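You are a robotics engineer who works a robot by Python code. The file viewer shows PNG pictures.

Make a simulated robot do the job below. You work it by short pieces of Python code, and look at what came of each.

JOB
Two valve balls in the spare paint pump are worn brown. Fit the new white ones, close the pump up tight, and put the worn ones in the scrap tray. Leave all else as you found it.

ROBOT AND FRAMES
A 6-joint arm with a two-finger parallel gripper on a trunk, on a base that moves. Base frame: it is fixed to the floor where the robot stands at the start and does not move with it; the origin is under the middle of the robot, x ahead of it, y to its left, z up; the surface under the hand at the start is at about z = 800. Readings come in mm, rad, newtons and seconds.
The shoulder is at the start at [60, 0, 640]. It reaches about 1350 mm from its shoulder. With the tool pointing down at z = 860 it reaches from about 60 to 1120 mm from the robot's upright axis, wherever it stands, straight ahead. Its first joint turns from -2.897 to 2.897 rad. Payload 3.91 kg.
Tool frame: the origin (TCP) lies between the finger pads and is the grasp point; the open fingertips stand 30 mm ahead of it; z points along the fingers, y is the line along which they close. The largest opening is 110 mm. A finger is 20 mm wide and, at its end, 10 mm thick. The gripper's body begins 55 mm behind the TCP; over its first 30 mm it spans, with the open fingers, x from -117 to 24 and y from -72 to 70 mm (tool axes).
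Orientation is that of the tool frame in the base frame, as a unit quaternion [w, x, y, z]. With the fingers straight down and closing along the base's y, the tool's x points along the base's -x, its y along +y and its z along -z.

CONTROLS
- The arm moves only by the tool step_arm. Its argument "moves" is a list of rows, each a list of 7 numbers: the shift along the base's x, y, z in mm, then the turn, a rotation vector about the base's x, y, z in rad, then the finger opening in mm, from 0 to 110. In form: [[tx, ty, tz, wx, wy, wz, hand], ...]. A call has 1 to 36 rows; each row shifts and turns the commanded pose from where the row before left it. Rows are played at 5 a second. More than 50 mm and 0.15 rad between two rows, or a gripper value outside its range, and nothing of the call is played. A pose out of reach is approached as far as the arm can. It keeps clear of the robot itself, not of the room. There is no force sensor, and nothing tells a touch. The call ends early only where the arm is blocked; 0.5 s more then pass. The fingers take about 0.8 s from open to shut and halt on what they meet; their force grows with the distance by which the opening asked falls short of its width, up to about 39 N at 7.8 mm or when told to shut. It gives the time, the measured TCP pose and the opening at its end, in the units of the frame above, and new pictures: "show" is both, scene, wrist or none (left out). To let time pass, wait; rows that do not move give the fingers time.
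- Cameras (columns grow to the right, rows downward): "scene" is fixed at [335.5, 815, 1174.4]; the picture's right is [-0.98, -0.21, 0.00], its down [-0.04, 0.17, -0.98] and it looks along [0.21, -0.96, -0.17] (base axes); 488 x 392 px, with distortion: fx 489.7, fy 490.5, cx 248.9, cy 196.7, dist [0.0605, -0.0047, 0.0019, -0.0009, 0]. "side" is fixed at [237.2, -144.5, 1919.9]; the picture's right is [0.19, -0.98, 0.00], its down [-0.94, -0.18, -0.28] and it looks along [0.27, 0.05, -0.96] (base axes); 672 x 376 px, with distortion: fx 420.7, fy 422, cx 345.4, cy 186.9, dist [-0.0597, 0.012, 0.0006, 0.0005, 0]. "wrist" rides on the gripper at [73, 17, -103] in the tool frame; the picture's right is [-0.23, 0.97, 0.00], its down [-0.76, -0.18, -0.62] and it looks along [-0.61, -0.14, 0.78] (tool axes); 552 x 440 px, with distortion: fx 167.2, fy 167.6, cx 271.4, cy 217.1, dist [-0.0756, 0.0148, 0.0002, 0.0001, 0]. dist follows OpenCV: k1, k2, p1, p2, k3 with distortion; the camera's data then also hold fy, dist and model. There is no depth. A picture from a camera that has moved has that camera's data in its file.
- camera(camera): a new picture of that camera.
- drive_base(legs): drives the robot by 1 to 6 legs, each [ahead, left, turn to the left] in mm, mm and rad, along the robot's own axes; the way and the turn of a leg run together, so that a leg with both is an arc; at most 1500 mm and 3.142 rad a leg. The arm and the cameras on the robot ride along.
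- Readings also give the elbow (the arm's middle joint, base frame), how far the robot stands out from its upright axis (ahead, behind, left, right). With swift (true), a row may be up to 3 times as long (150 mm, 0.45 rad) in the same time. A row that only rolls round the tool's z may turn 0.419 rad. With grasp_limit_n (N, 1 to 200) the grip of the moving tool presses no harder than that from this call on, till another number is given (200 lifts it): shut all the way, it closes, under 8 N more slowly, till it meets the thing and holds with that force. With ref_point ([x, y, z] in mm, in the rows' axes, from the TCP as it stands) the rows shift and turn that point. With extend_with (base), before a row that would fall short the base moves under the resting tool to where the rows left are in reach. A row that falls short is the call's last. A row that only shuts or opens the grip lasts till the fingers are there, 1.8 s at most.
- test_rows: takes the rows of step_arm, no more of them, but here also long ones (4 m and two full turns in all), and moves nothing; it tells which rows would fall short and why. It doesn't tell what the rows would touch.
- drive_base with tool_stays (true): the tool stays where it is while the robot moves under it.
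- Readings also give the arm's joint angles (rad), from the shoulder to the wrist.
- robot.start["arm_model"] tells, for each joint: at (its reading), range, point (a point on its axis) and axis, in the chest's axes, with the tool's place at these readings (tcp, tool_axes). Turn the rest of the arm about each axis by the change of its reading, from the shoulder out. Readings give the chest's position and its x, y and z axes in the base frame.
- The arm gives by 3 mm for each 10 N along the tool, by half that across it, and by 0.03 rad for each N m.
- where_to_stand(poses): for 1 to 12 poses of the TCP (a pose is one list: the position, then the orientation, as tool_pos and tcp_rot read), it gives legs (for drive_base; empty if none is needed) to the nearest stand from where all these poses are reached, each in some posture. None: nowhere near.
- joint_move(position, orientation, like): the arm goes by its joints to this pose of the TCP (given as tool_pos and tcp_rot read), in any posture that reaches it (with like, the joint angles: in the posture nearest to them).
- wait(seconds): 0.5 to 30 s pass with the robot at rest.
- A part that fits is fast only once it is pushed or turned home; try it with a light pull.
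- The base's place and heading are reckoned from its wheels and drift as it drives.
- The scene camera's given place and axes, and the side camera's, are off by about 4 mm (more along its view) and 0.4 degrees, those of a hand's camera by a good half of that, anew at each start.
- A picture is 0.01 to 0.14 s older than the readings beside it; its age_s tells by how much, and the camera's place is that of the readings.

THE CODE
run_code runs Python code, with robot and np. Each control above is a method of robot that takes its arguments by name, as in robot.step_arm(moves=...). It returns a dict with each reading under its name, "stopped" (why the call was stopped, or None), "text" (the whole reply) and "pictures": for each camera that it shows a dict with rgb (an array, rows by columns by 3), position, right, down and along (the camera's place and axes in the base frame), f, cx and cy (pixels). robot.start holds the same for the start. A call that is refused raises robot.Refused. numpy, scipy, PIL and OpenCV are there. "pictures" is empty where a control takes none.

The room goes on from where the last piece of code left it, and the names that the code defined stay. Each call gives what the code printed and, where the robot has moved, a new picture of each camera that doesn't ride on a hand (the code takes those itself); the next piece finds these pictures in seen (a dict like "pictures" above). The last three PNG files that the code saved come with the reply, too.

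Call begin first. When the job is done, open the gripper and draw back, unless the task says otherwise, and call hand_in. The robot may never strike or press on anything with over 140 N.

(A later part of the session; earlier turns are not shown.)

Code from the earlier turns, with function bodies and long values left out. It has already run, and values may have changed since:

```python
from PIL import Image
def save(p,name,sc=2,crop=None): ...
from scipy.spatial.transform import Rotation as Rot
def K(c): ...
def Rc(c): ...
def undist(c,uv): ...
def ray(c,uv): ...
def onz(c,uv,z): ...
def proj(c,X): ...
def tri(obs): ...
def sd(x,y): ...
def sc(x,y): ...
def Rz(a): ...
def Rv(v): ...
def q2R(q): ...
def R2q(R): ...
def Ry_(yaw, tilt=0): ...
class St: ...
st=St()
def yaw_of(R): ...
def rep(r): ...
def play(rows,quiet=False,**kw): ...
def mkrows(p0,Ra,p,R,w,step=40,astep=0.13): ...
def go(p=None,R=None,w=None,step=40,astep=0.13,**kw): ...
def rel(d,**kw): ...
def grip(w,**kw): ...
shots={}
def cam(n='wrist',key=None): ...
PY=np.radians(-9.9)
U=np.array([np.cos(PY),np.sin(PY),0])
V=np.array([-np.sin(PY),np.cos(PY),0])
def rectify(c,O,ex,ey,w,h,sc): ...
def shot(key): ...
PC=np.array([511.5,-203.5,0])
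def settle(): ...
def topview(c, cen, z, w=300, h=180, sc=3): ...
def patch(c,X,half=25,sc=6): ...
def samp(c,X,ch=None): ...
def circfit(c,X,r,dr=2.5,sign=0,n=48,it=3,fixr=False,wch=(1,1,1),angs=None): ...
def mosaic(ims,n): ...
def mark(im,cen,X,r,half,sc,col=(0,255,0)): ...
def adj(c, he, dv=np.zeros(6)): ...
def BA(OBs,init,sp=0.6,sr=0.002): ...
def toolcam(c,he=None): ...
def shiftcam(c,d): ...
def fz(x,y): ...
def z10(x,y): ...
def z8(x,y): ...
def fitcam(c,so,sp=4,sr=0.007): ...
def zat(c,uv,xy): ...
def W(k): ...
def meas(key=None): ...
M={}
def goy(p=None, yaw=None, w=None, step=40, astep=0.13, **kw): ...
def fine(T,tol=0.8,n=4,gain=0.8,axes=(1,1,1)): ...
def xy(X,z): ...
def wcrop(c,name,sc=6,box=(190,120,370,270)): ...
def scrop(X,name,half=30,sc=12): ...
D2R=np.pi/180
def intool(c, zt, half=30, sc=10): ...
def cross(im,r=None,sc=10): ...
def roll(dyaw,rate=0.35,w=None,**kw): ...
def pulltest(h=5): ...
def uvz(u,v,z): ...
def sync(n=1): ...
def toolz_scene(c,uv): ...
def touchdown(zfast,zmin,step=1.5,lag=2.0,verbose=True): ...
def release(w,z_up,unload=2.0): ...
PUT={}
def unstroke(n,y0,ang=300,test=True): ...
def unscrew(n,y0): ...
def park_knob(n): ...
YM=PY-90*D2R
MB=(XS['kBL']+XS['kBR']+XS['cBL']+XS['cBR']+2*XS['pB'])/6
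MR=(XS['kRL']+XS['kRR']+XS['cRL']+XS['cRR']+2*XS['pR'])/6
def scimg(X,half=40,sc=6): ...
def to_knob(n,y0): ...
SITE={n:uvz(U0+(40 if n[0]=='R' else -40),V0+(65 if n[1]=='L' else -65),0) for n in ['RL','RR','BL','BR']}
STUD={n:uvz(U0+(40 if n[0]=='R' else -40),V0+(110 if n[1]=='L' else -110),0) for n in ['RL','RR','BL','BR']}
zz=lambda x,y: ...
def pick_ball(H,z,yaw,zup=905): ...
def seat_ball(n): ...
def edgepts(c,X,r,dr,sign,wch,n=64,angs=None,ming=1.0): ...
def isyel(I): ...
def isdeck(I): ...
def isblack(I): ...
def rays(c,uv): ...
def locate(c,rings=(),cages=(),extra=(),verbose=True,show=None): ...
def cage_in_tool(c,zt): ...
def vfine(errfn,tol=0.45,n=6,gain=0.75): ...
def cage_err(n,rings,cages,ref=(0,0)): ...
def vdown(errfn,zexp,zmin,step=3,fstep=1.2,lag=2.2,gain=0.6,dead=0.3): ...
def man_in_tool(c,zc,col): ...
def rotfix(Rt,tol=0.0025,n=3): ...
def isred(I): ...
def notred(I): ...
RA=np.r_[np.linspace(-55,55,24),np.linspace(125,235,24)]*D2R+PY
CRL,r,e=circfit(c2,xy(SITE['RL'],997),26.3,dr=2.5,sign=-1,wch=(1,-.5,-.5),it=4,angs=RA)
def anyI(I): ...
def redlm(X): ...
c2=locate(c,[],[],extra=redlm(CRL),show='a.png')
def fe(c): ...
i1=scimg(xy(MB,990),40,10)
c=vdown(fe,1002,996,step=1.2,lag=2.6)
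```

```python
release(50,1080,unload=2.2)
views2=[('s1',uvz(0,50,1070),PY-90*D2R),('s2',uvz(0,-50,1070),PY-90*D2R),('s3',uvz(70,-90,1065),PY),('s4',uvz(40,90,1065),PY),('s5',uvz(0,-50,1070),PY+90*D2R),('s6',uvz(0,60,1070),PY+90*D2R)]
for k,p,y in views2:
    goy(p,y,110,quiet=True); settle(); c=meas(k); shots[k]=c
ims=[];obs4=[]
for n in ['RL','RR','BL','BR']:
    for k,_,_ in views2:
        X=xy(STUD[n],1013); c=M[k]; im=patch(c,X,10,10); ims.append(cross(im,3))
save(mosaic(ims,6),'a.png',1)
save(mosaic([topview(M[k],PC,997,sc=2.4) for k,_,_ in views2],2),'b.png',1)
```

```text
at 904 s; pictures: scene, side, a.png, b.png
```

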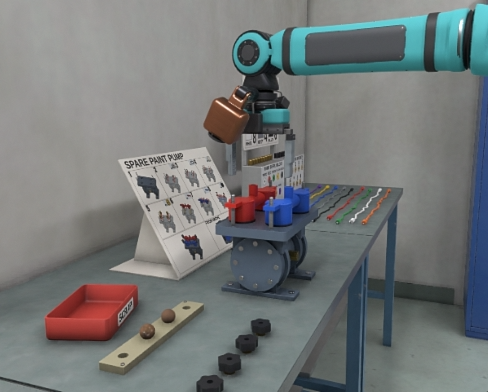

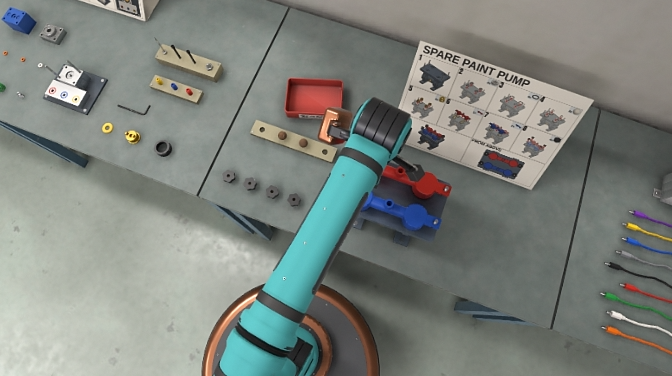

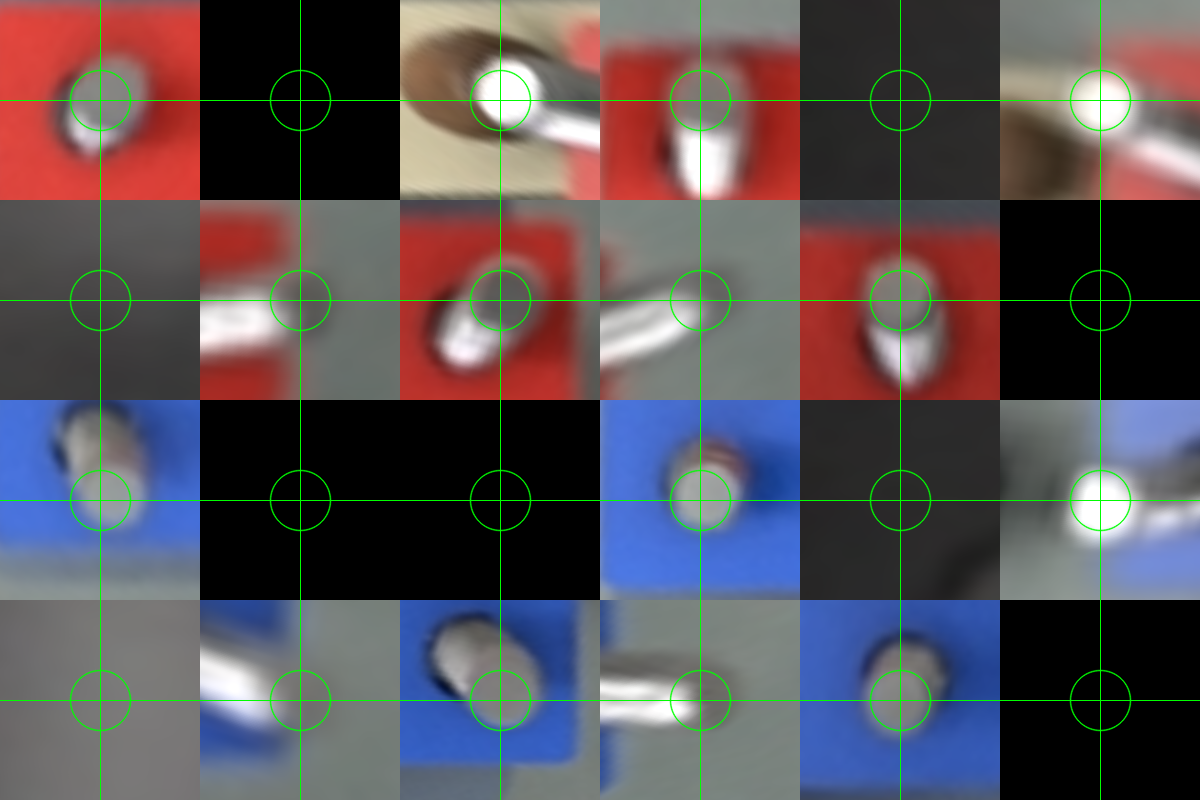

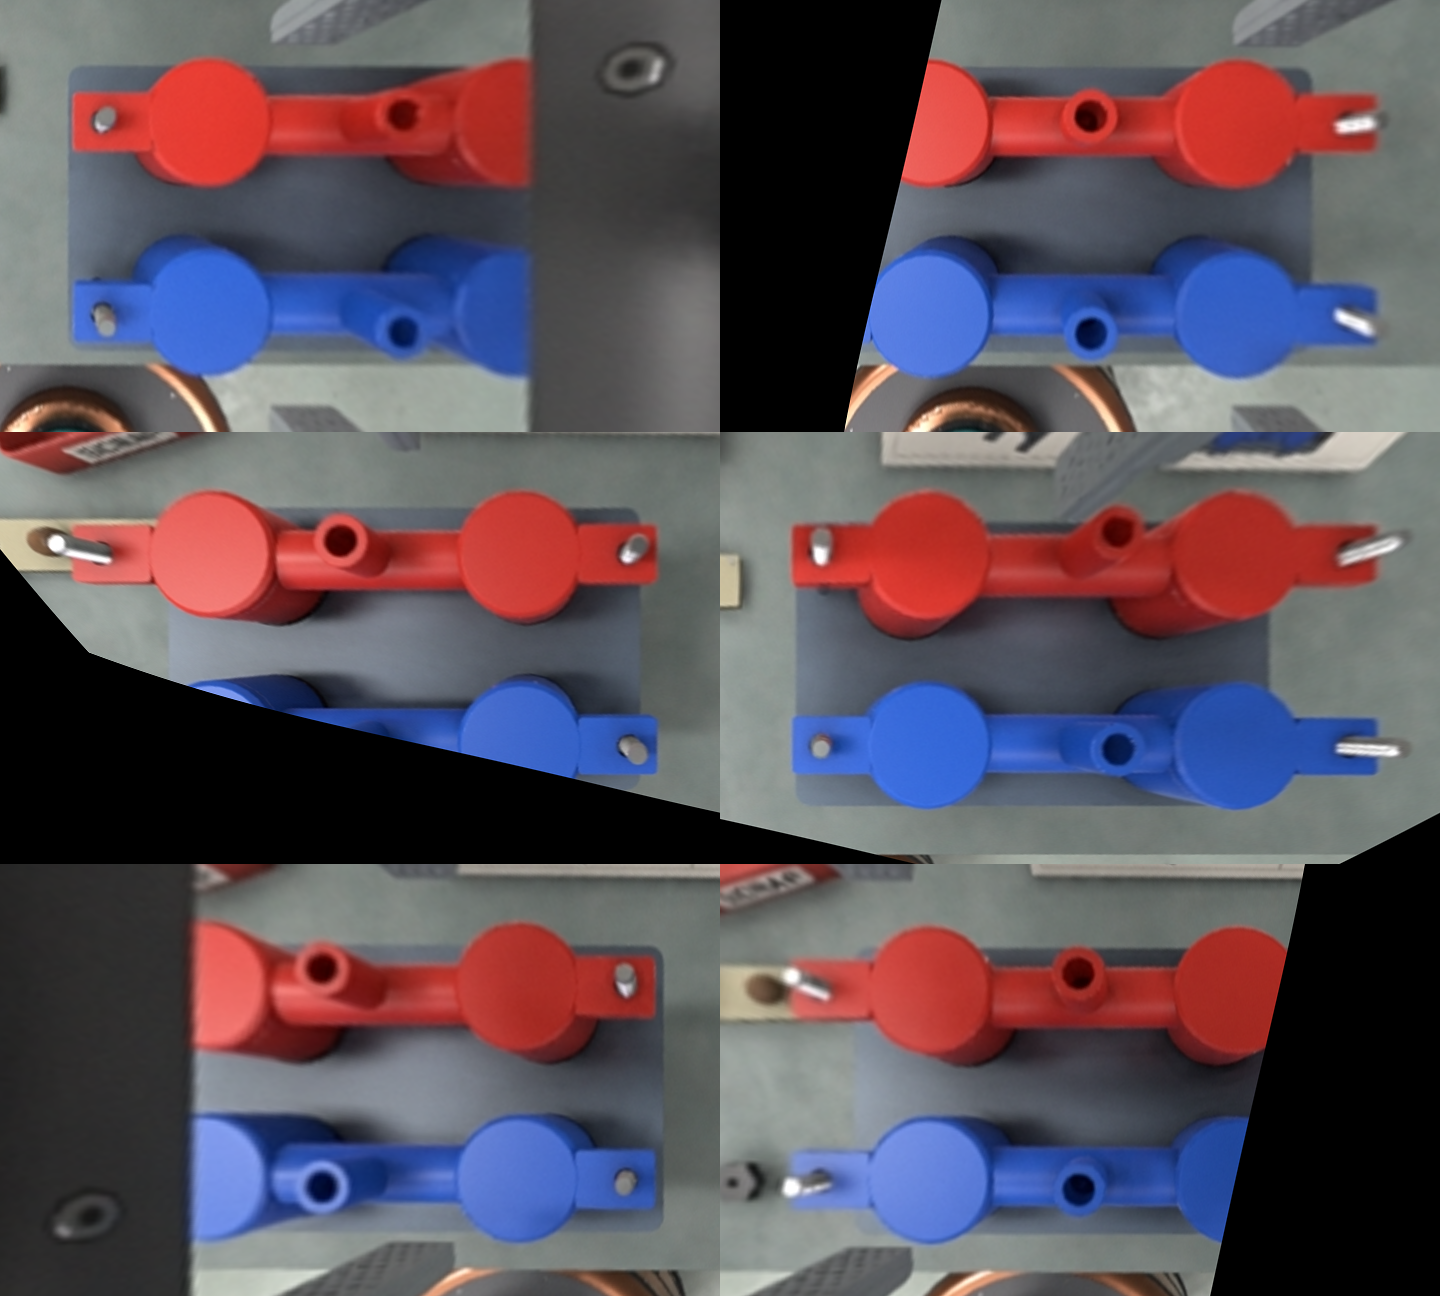

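```python
def isblue(I): return (I[:,2]>90)&(I[:,2]>1.5*I[:,0])&(I[:,2]-I[:,1]>45)
def notblue(I): return ~isblue(I)
LM={}
for n,ks in [('RL',['s1','s3','s4','s6']),('RR',['s2','s3','s4','s5']),('BL',['s1','s4','s6']),('BR',['s2','s4','s5'])]:
    o=[]
    for k in ks:
        X,r,e=circfit(M[k],xy(SITE[n],997),26.3,dr=2.5,sign=-1,wch=(1,-.5,-.5) if n[0]=='R' else (-.7,-.3,1),it=4,angs=RA); o.append(X)
    LM[n]=np.mean(o,0); print(n,(np.array(o)-SITE[n])[:,:2].round(1).tolist())
for n,Mx,ks in [('pR',MR,['s1','s3','s5','s6']),('pB',MB,['s1','s2','s4','s5','s6'])]:
    o=[circfit(M[k],xy(Mx,1018),5.8,dr=2.5,sign=1,it=4)[0] for k in ks]; LM[n]=np.mean(o,0); print(n,(np.array(o)-Mx)[:,:2].round(1).tolist())
def knob_outline(c,X,dr=3.5,top=False):
    # fit star outline on the side away from the camera; returns centre and lobe phase
    X=np.array(X,float).copy(); away=X[:2]-np.array(c['position'])[:2]; a0=np.arctan2(away[1],away[0])
    return a0
def knob_hole(c,X):
    return circfit(c,X,4.2,dr=2.0,sign=1,it=4)
def fetch_knob(n):
    T=PUT[n]['tp'].copy()
    goy(xy(st.p,max(st.p[2],1080)),quiet=True); goy(xy(T,1080),PY,50,quiet=True); goy(xy(T,870),quiet=True); c=fine(xy(T,870),tol=1.2,n=2); sync()
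    goy(xy(T,842),step=12,quiet=True); c=fine(xy(T,837.3),tol=0.7); i0=cross(intool(c,c['tp'][2]-823.3),[4.2,18])
    grip(0,grasp_limit_n=200,quiet=True); settle(); c=meas(); zt=c['tp'][2]-823.3; print('zt',zt,'w',st.last['width'])
    rel([0,0,10],step=4,quiet=True); goy(xy(st.p,900),quiet=True); settle(); c=meas(); Xh,r,e=knob_hole(toolcam(c),np.array([0,0,zt])); print('hole',Xh,r,e)
    save(np.hstack([i0,cross(intool(c,zt),[4.2,18])]),'a.png',1); return Xh
Xh=fetch_knob('kRL')
```

```text
RL [[0.4, 0.2], [0.1, -1.9], [-0.0, 0.4], [-1.3, -0.3]]
RR [[0.0, 1.4], [0.2, -0.2], [0.3, 1.6], [0.4, 0.7]]
BL [[1.3, -0.0], [0.9, 0.2], [-0.4, -0.6]]
BR [[0.5, 1.0], [0.9, 1.8], [0.4, 0.5]]
pR [[0.8, 0.2], [0.5, -0.8], [0.9, 0.6], [-0.9, 0.4]]
pB [[0.7, -0.2], [0.1, -0.2], [0.6, 0.1], [0.4, 0.3], [-0.8, 0.1]]
fine 0 err [ 0.57 -1.16 -0.53] cmd-T [0. 0. 0.] rot [ 1. -2. -1.]
fine 3 err [-0.57 -0.14  0.09] cmd-T [ 0.06  0.84 -0.  ] rot [ 0. -4.  0.]
zt 14.392408213424346 w 35.1
hole [-0.11  0.38 14.39] 3.8608497943117426 0.18896109327015892
at 915 s; pictures: scene, side, a.png
```

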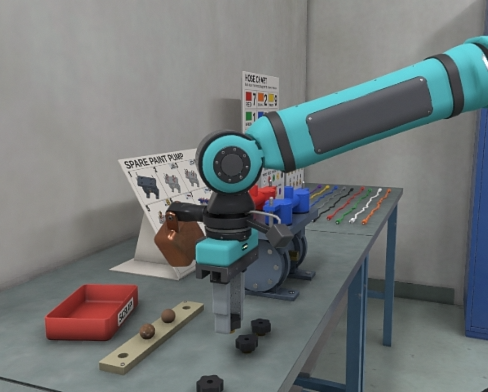

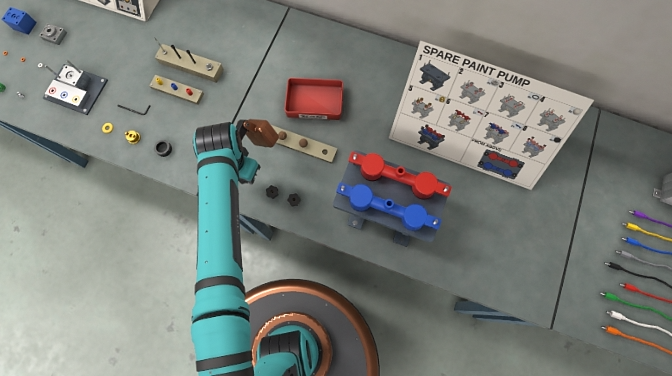

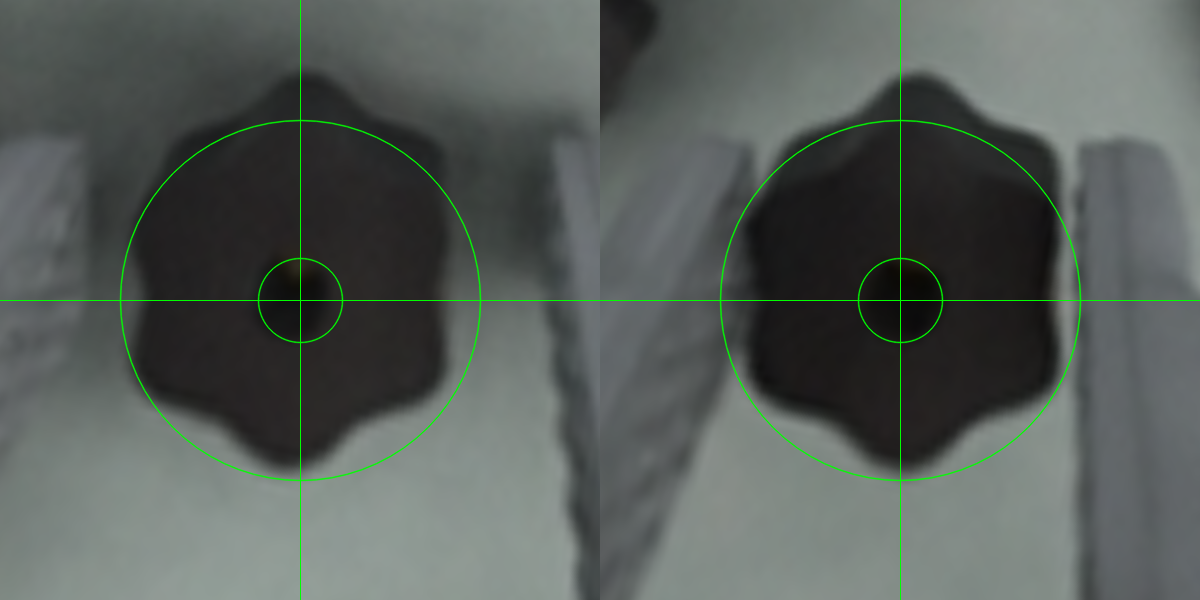

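```python
def lms(ns):
    out=[]
    for n in ns:
        if n[0]=='R': out.append((LM[n],26.4,-1,(1,-.5,-.5),isred,notred))
        elif n[0]=='B': out.append((LM[n],26.4,-1,(-.7,-.3,1),isblue,notblue))
        else: out.append((LM[n],5.8,1,(1,1,1),anyI,isred if n=='pR' else isblue))
    return out
def knob_err(n,Xh,ns,corr=(0,0)):
    def f(c):
        c2=locate(c,[],[],extra=lms(ns),verbose=False); 
        return (c2['tp']+c2['tR']@np.array([Xh[0],Xh[1]*0.5,34.])-STUD[n])[:2]-corr
    return f
def over_stud(n,yaw,Xh,ns):
    goy(xy(st.p,1090),quiet=True); goy(xy(STUD[n],1090),yaw,quiet=True); settle(); c=fine(xy(STUD[n],1085),tol=1.0,n=3); sync()
    rotfix(Ry_(yaw),tol=0.004,n=2); c=meas(); c2=locate(c,[],[],extra=lms(ns),show='a.png')
    save(np.hstack([cross(patch(c2,xy(STUD[n],1013),12,15),3,15),cross(patch(c,xy(STUD[n],1013),12,15),3,15)]),'b.png',1); return c2
c2=over_stud('RL',PY+90*D2R,Xh,['RL','BL','pR'])
```

```text
fine 3 err [ 0.39  0.04 -0.64] cmd-T [-0.52  1.   -1.68] rot [-2.  2. -3.]
rot [-2.3  1.7 -2.7]
locate [-0.12 -1.38 -0.08] n [46, 31, 64] rms 0.25
at 922 s; pictures: scene, side, a.png, b.png
```

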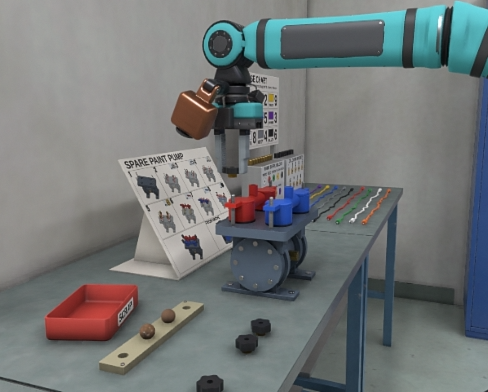

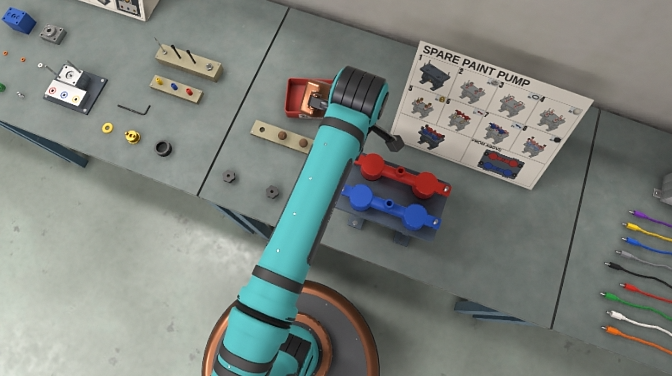

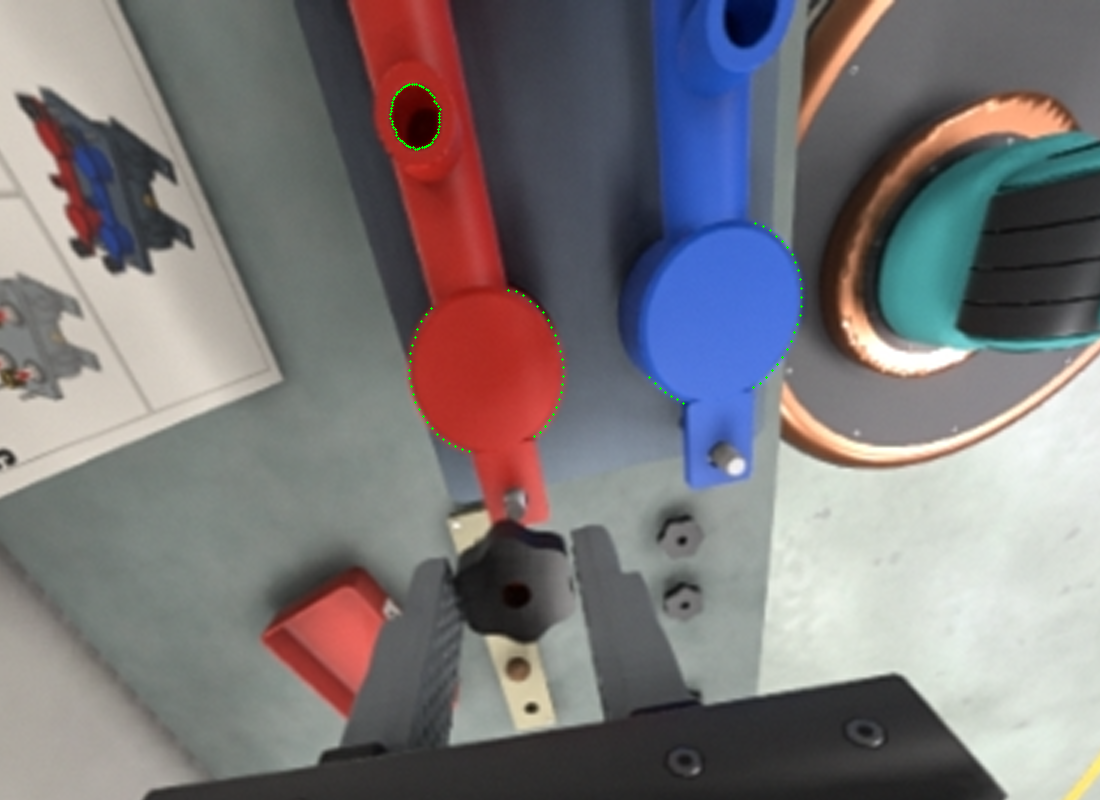

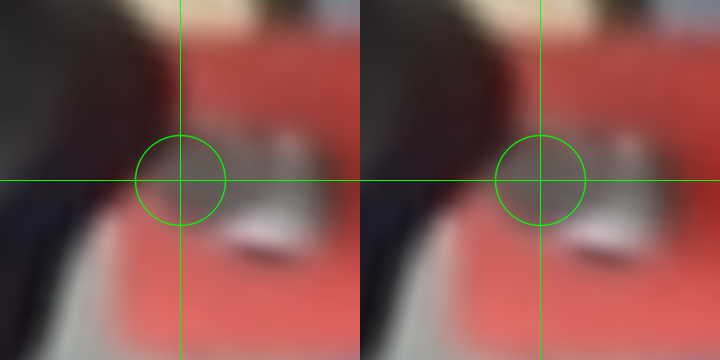

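```python
X,r,e=circfit(c2,xy(STUD['BL'],1013),3,dr=1.8,sign=-1,it=3); print('BL stud',(X-STUD['BL'])@np.c_[U,V],r,e)
fe=knob_err('RL',Xh,['RL','BL','pR'],corr=(-0.8*V)[:2])
goy(xy(st.p,1056),step=10,quiet=True); settle(); c,e=vfine(fe,tol=0.45,n=5); print(c['tp']-STUD['RL']); i1=scimg(xy(STUD['RL'],1015),30,10)
c=vdown(fe,1036.5,1031,step=1.5,lag=2.4); save(np.hstack([i1,scimg(xy(STUD['RL'],1015),30,10)]),'b.png',1); save(cross(intool(c,14.3),18),'a.png',1)
```

```text
BL stud [ 0.33 -0.97] 2.9524051882797626 0.09780251638426088
vfine 1 err [-0.06 -0.1 ] tcp z 1056.4
[   0.16   -0.07 1056.4 ]
z 1055.1 lag 0.2 [-0.26  0.39]
z 1053.2 lag -0.3 [-0.14 -0.09]
z 1052.0 lag 0.1 [-0.24 -0.16]
z 1049.5 lag -0.9 [0.51 0.58]
z 1049.2 lag 0.5 [-0.35 -0.43]
z 1048.1 lag 0.9 [-0.02 -0.58]
z 1046.2 lag 0.2 [-0.19 -0.5 ]
z 1044.4 lag -0.1 [-0.28 -0.45]
z 1043.2 lag -0.0 [-0.42 -0.43]
z 1042.4 lag 0.7 [-0.23 -0.42]
z 1040.5 lag 0.1 [-0.31 -0.43]
z 1038.6 lag -0.2 [-0.2  -0.94]
z 1038.6 lag 0.9 [-0.16 -0.95]
z 1038.6 lag 1.8 [-0.16 -0.95]
z 1038.7 lag 3.1 [-0.13 -0.95]
at 935 s; pictures: scene, side, b.png, a.png
```

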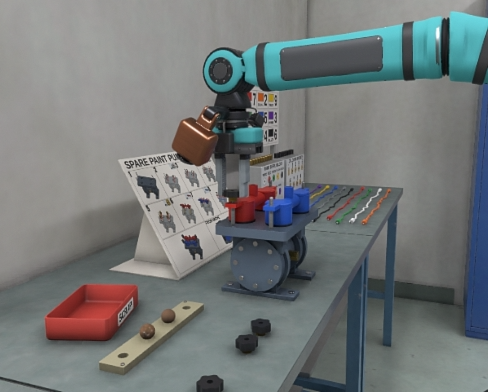

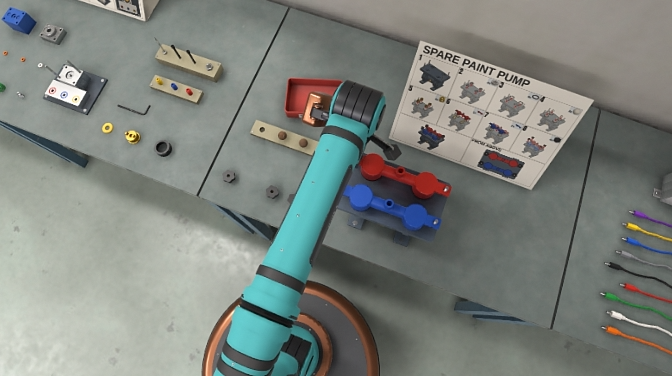

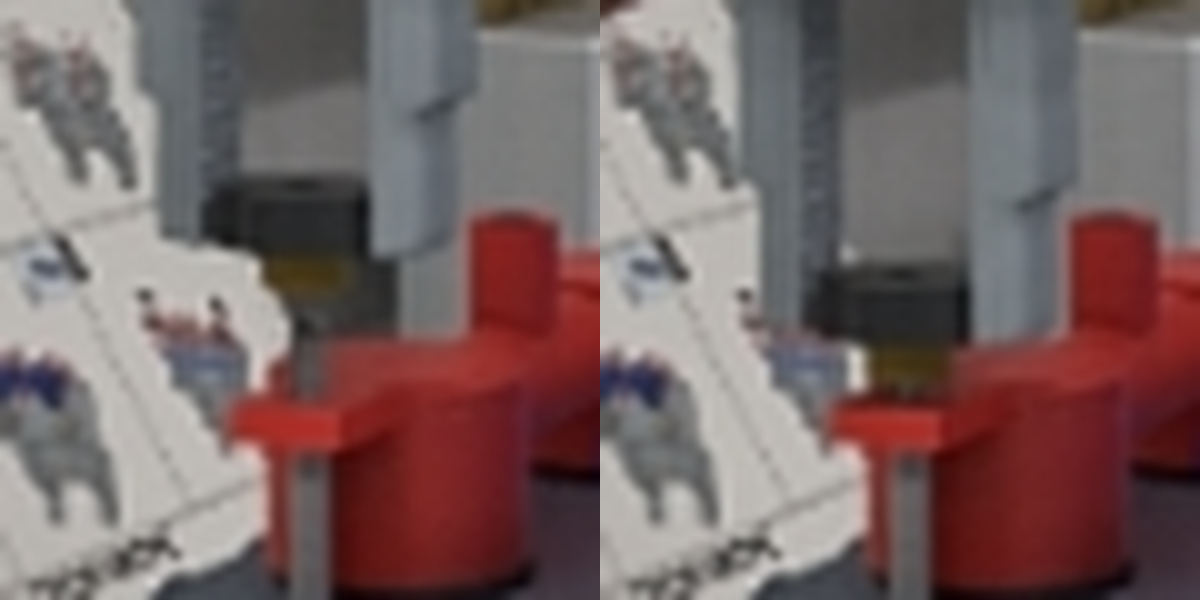

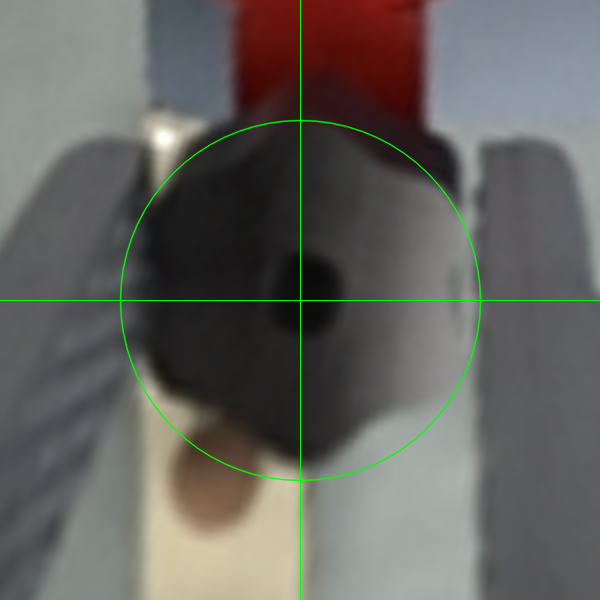

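```python
rel([-0.4,-2.5,0.6],quiet=True)
roll(PY+150*D2R-st.yaw,rate=0.15); 
for i in range(5):
    goy(st.p+[0,0,-0.22],st.yaw-60*D2R,astep=0.13,quiet=True); c=meas(); print(c['tp']-STUD['RL'],np.round(Rot.from_matrix(c['tR']@Ry_(st.yaw).T).as_rotvec()*1000),st.last['width'],round(st.p[2],1))
z0,dz=pulltest(6); print(z0,dz); c=meas(); rel([0,0,-3],quiet=True)
save(cross(intool(c,14.3),18),'a.png',1); scrop(xy(STUD['RL'],1015),'b.png',30,10);
```

```text
t 937.7 pos [566.1, -103.0, 1036.9] err [-2.54 -0.72  1.9 ] rerr [  0.  -0. -19.] yaw 2.427 w 35.0 q [0.197, -0.134, 0.0, 1.773, -0.002, 1.503, -2.623] 
[  -0.03    2.7  1036.17] [1. 2. 1.] 35.0 1034.8
[   1.23    1.08 1034.68] [ 2. -1.  2.] 35.0 1034.6
[   0.92   -1.26 1036.09] [ -3. -10.   3.] 35.0 1034.3
[  -0.83   -1.16 1034.32] [-11.  -1.  -2.] 35.0 1034.1
[  -1.13   -0.13 1034.83] [-6.  5.  0.] 35.0 1033.9
1034.8231563424283 0.11329858090130074
at 951 s; pictures: scene, side, a.png, b.png
```

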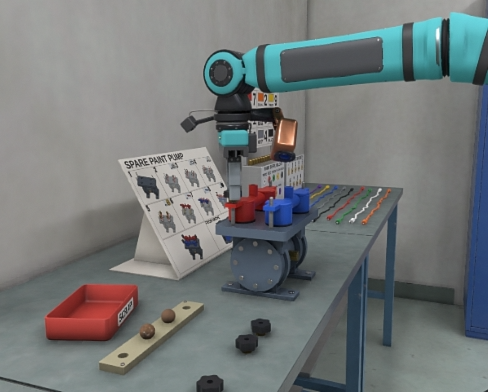

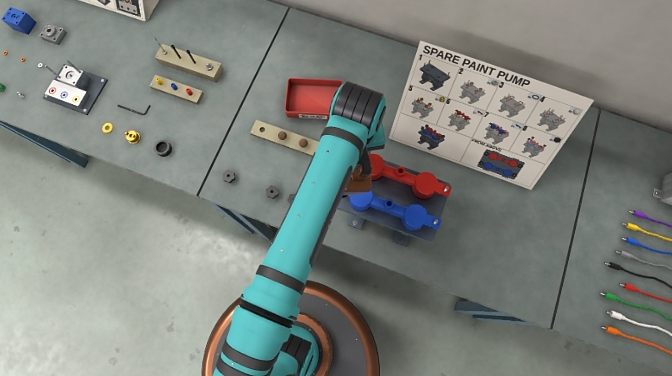

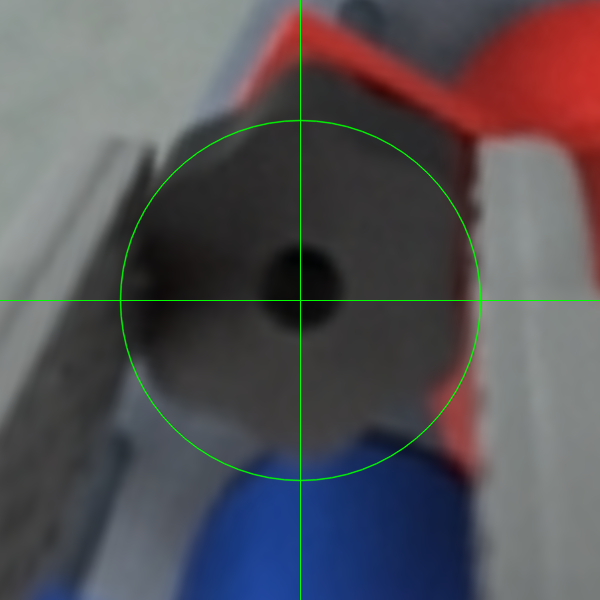

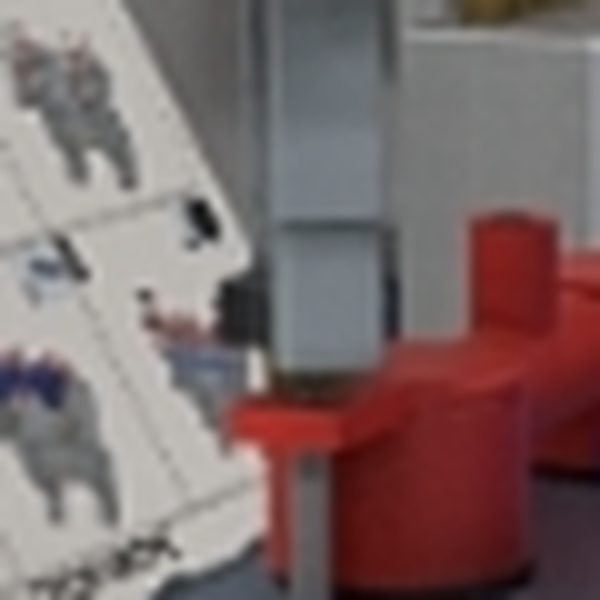

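```python
Y1={'RL':PY+150*D2R,'BL':PY+150*D2R,'RR':PY+120*D2R,'BR':PY+120*D2R}
inturn={'RL':300}
def yawlag(c): return Rot.from_matrix(c['tR']@Ry_(st.yaw).T).as_rotvec()[2]*1000
def regrip(n,yaw=None):
    grip(48,quiet=True); roll((Y1[n] if yaw is None else yaw)-st.yaw,quiet=True); settle()
    c=meas(); a=yawlag(c)/1000
    if abs(a)>0.006: st.yaw+=a; st.R=Rz(a)@st.R
    z=max(1031.3,1036.5-1.25*inturn[n]/360)
    c=fine(xy(STUD[n],z),tol=0.7,n=4); st.p=c['tp'].copy(); grip(0,quiet=True); settle(); return meas()
def instroke(n,ang=300,chunk=60,stop=14,rate=0.2):
    c=regrip(n); l0=yawlag(c); log=[]; ims=[cross(intool(c,14.3,25,5),18,5)]; tight=False
    for i in range(int(ang/chunk)):
        if i==int(ang/chunk)//2: rel([0,0,-0.8],quiet=True)
        roll(-chunk*D2R,rate=rate,quiet=True); inturn[n]+=chunk; c=meas(); l=yawlag(c)-l0; log.append((inturn[n],round(l),round(float(c['tp'][2]),1)))
        ims.append(cross(intool(c,14.3,25,5),18,5))
        if l>stop: tight=True; break
    print(n,log,st.last['width']); return tight,ims
al=[]
for i in range(2):
    t,ims=instroke('RL'); al+=ims
    if t: break
save(mosaic(al,6),'a.png',1); scrop(xy(STUD['RL'],1015),'b.png',30,10);
```

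```text
fine 2 err [0.54 0.53 0.3 ] cmd-T [ 1.42 -1.5  -0.58] rot [-0.  3. -2.]
RL [(360, -4, 1035.3), (420, -4, 1034.4), (480, 0, 1035.5), (540, -3, 1034.8), (600, -4, 1034.5)] 34.5
fine 4 err [0.44 0.12 0.8 ] cmd-T [-0.87  1.51 -0.19] rot [ 5.  0. -6.]
RL [(660, -1, 1034.9), (720, 1, 1034.3), (780, 2, 1034.3), (840, -1, 1033.9), (900, 3, 1033.7)] 34.5
at 984 s; pictures: scene, side, a.png, b.png
```

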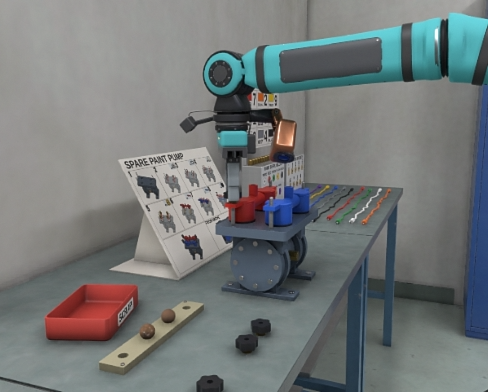

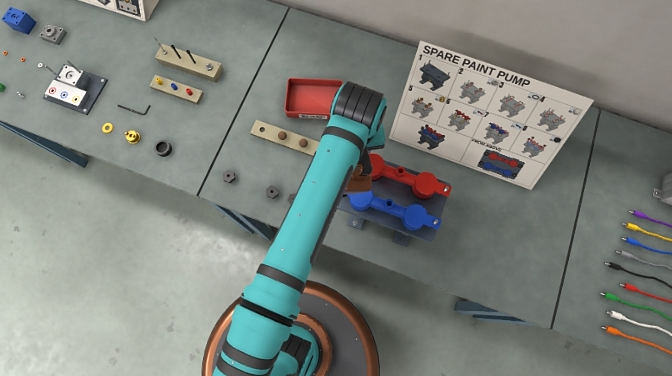

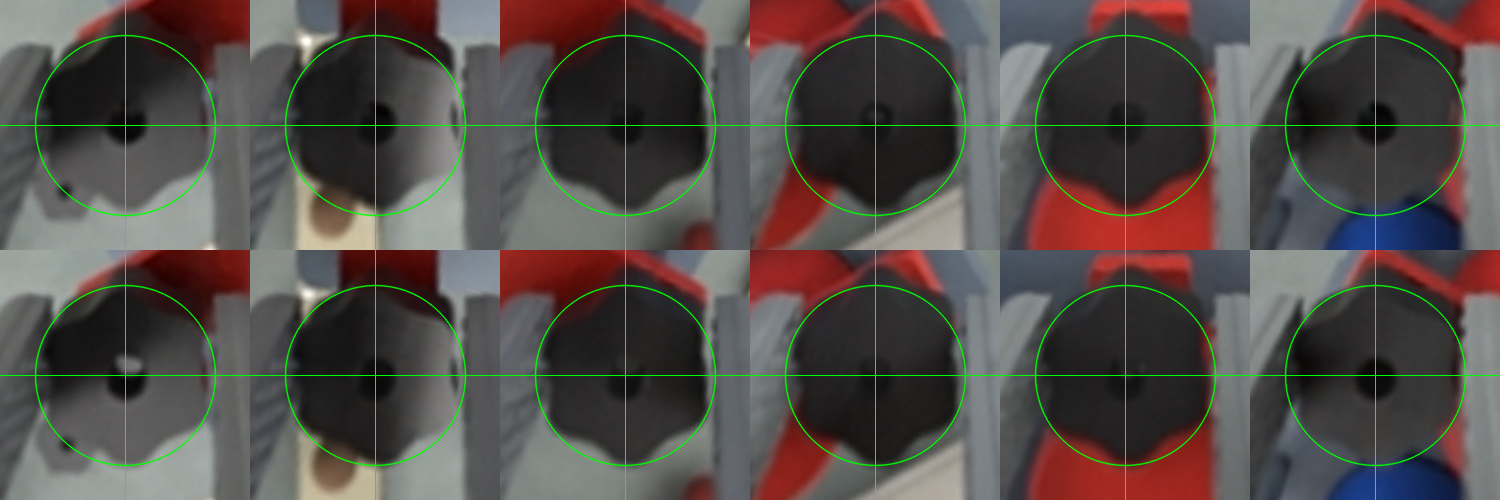

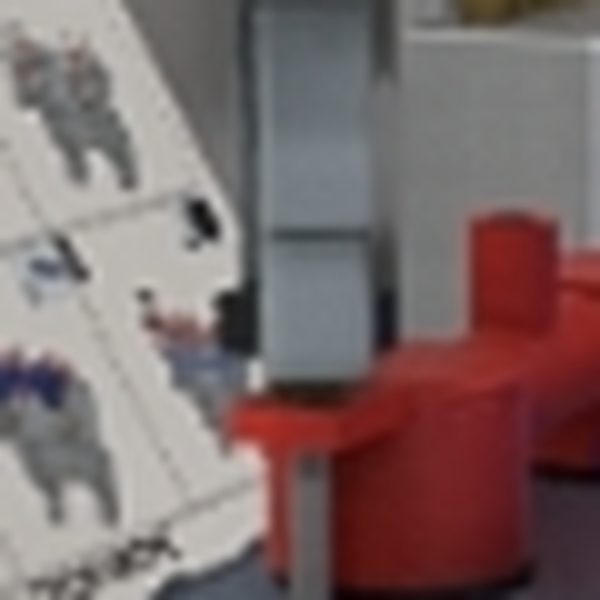

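```python
def leave():
    grip(50,quiet=True); settle(); rel([0,0,25],step=12,quiet=True); goy(xy(st.p,1085),quiet=True); settle(); sync()
leave()
Xh=fetch_knob('kRR'); i0=np.array(Image.open('a.png')); save(i0,'c.png',0.6)
c2=over_stud('RR',YM,Xh,['RR','BR','pR'])
X,r,e=circfit(c2,xy(STUD['BR'],1013),3,dr=1.8,sign=0,it=3); print('BR stud',(X-STUD['BR'])@np.c_[U,V],r,e)
save(np.hstack([cross(patch(c2,xy(STUD[n],1013),12,15),3,15) for n in ['RR','BR']]),'b.png',1)
```

```text
fine 1 err [ 0.04  0.36 -0.61] cmd-T [-0.01  1.32 -0.8 ] rot [ 0. -2.  1.]
fine 4 err [ 0.14  0.01 -1.61] cmd-T [ 0.51  0.18 -1.37] rot [-0. -2.  1.]
zt 12.774117106546328 w 34.9
hole [-0.18  0.15 12.77] 3.983636370677907 0.19019164601212293
fine 3 err [-1.25 -1.5  -0.11] cmd-T [-0.99 -2.97  0.74] rot [-1.  3.  5.]
rot [ 1.9 -2.5 -3.3]
locate [-0.39 -0.03 -0.93] n [45, 28, 64] rms 0.28
BR stud [0.08 0.32] 2.998261829391528 0.3254886526148472
at 1010 s; pictures: scene, side, c.png, a.png, b.png
```

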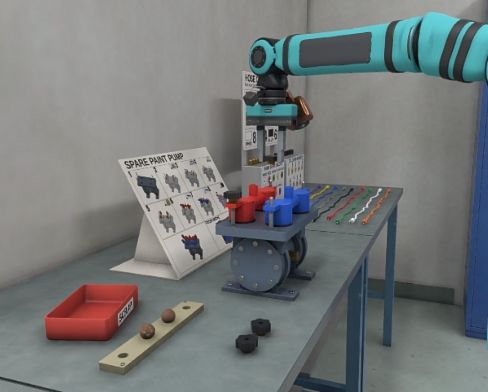

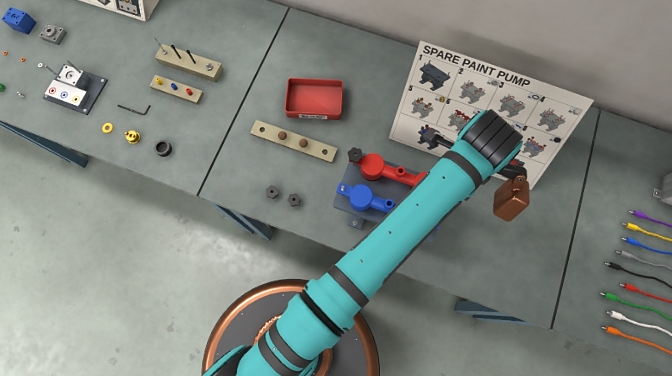

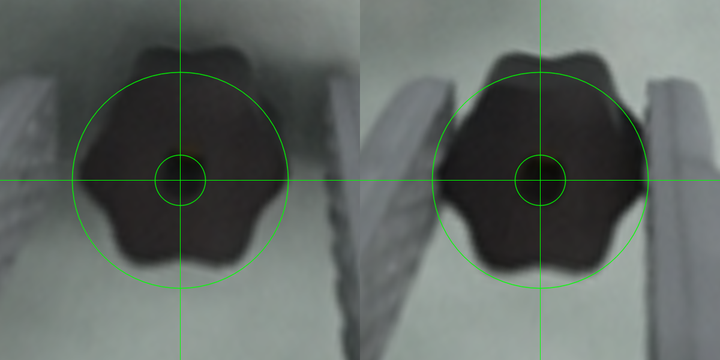

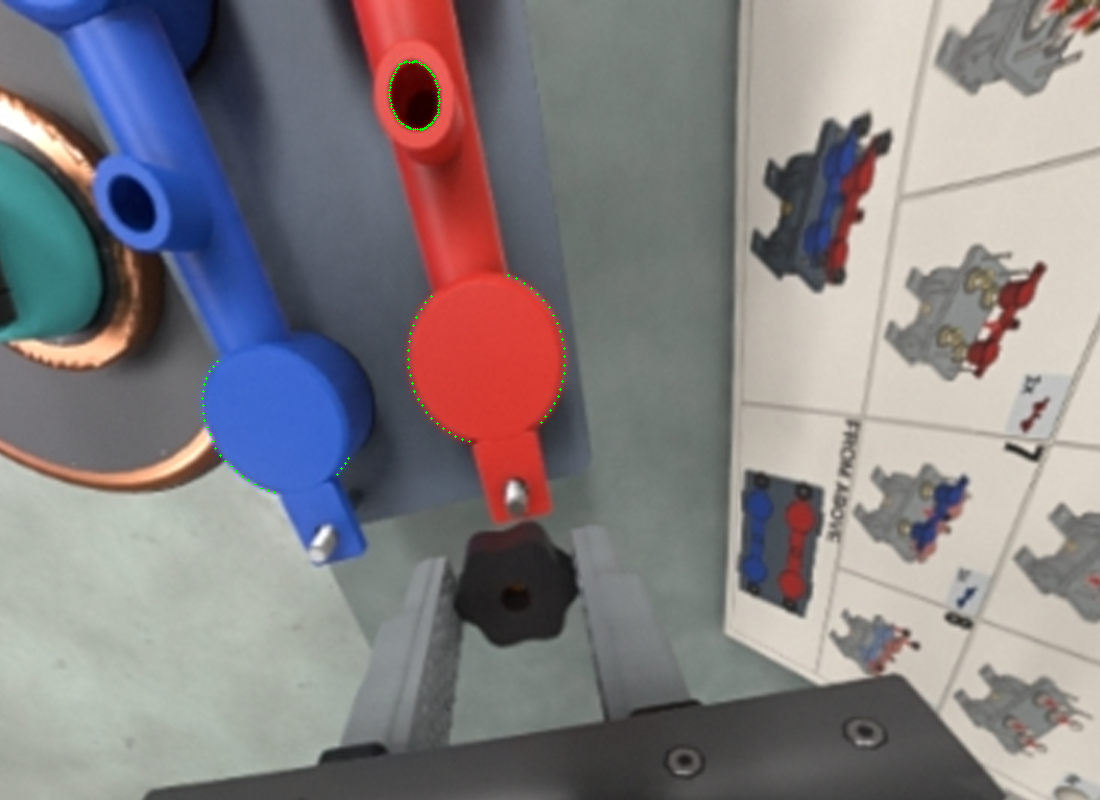

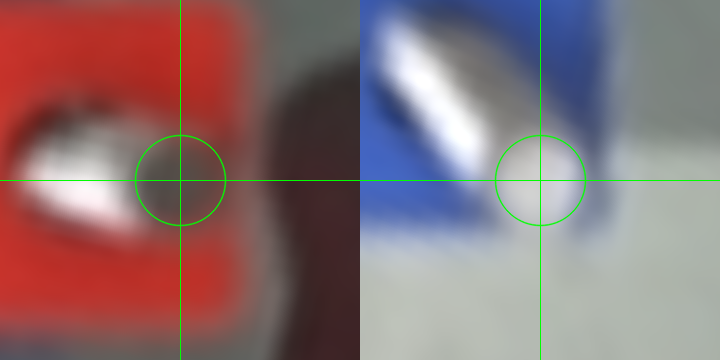

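```python
def put_on(n,Xh,ns,corr):
    fe0=knob_err(n,Xh,ns,corr=corr[:2]); zs=1036.5+(Xh[2]-14.3); zc=zs+10
    def fe(c):
        e=fe0(c)
        if c['tp'][2]<zc-2.5: print('   (on stud)',e,end=' '); return e*0
        return e
    goy(xy(st.p,zc+9),step=10,quiet=True); settle(); c,e=vfine(fe,tol=0.45,n=5); print(c['tp']-STUD[n])
    c=vdown(fe,zs,zs-5,step=1.5,lag=2.2); return c,zs
def start_thread(n):
    rel([0,0,1.0],quiet=True)
    roll(Y1[n]-st.yaw,rate=0.2,quiet=True); c=meas(); print('after back-turn',c['tp']-STUD[n],st.p[2])
    rel([0,0,-1.0],quiet=True)
    for i in range(5):
        goy(st.p+[0,0,-0.22],st.yaw-60*D2R,astep=0.13,quiet=True); c=meas(); print(c['tp']-STUD[n],np.round(Rot.from_matrix(c['tR']@Ry_(st.yaw).T).as_rotvec()*1000),st.last['width'],round(st.p[2],1))
    z0,dz=pulltest(6); print('pull',z0,dz); c=meas(); rel([0,0,-3],quiet=True); inturn[n]=300
    save(cross(intool(c,14.3),18),'a.png',1); scrop(xy(STUD[n],1015),'b.png',30,10); return dz<1.5
c,zs=put_on('RR',Xh,['RR','BR','pR'],0.6*V)
if c['tp'][2]<zs+4: print(start_thread('RR'))
else: scrop(xy(STUD['RR'],1015),'b.png',30,10)
```

```text
vfine 5 err [-1.7   0.27] tcp z 1054.8
[  -0.81    1.1  1054.82]
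z 1052.4 lag -0.9 [0.06 0.45]
z 1051.8 lag 0.5 [-0.29  1.19]
z 1050.5 lag 0.5 [-0.59  0.67]
z 1049.4 lag 0.8 [-0.92  1.36]
z 1047.5 lag 0.3 [ 0.26 -0.54]
z 1046.0 lag -0.1 [-0.08  0.17]
z 1045.2 lag 0.6 [-0.08 -0.84]
   (on stud) [ 0.2  -0.26] z 1042.4 lag -0.9 [ 0. -0.]
   (on stud) [0.24 0.07] z 1040.5 lag -1.0 [0. 0.]
   (on stud) [0.21 0.25] z 1039.3 lag -0.5 [0. 0.]
   (on stud) [ 0.35 -0.01] z 1039.1 lag 1.0 [ 0. -0.]
   (on stud) [-0.4 -0.1] z 1035.3 lag -1.3 [-0. -0.]
   (on stud) [-0.34 -0.11] z 1035.3 lag -0.1 [-0. -0.]
   (on stud) [-0.33 -0.1 ] z 1035.3 lag 1.1 [-0. -0.]
   (on stud) [-0.35 -0.1 ] z 1035.3 lag 2.3 [-0. -0.]
after back-turn [  -0.08    1.13 1033.46] 1033.3741171065465
[   0.84    0.47 1033.72] [ 6. -1. 10.] 34.8 1032.2
[   1.57    0.17 1033.35] [-0. -3. -2.] 34.8 1031.9
[   0.53   -1.3  1033.07] [-4. -2.  2.] 34.8 1031.7
[  -0.6    -0.47 1033.42] [-6.  4.  3.] 34.8 1031.5
[  -0.48   -0.05 1031.79] [ 2. 10.  1.] 34.8 1031.3
pull 1031.7888140881482 0.7463520238052297
True
at 1047 s; pictures: scene, side, a.png, b.png
```

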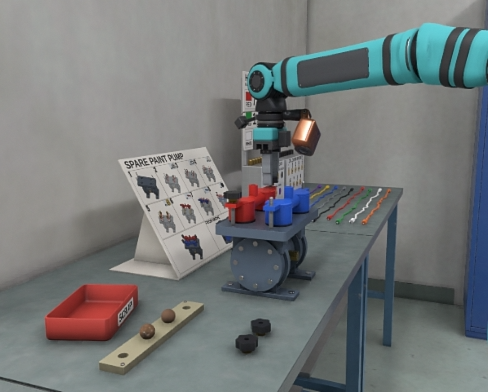

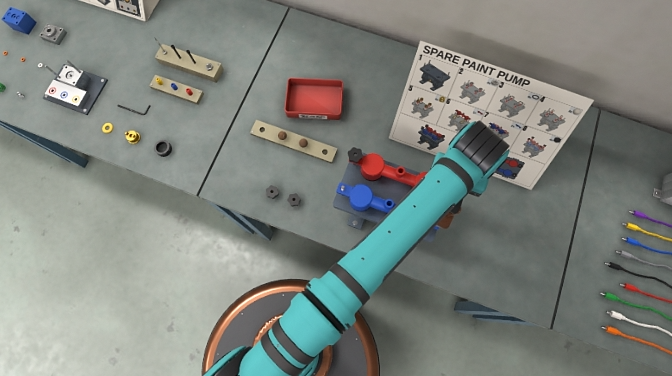

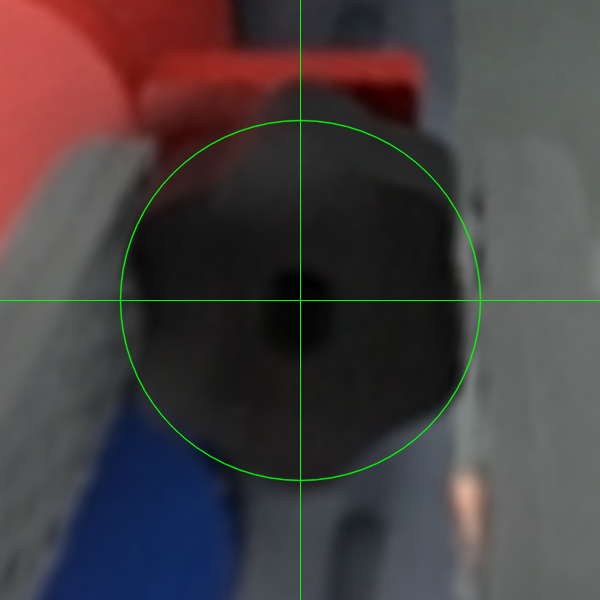

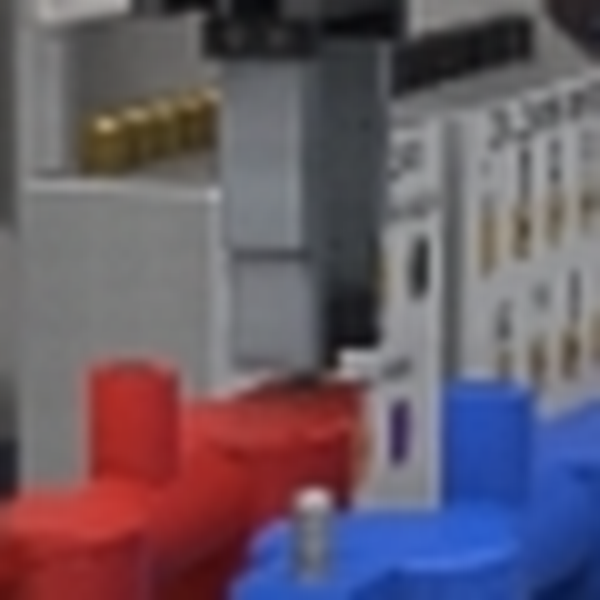

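```python
al=[]
for i in range(2):
    t,ims=instroke('RR'); al+=ims
    if t: break
save(mosaic(al,6),'a.png',1); scrop(xy(STUD['RR'],1015),'b.png',30,10);
```

```text
fine 3 err [-0.06  0.31  0.19] cmd-T [-2.03  0.01 -1.76] rot [-2.  7. -0.]
RR [(360, -4, 1034.7), (420, -6, 1033.8), (480, -6, 1034.3), (540, -6, 1033.6), (600, -5, 1033.6)] 34.6
fine 1 err [-0.56 -0.25  0.37] cmd-T [1.16 0.05 1.05] rot [1. 1. 3.]
RR [(660, -6, 1034.7), (720, -6, 1034.3), (780, -3, 1033.9), (840, -9, 1034.0), (900, -2, 1033.3)] 34.7
at 1079 s; pictures: scene, side, a.png, b.png
```

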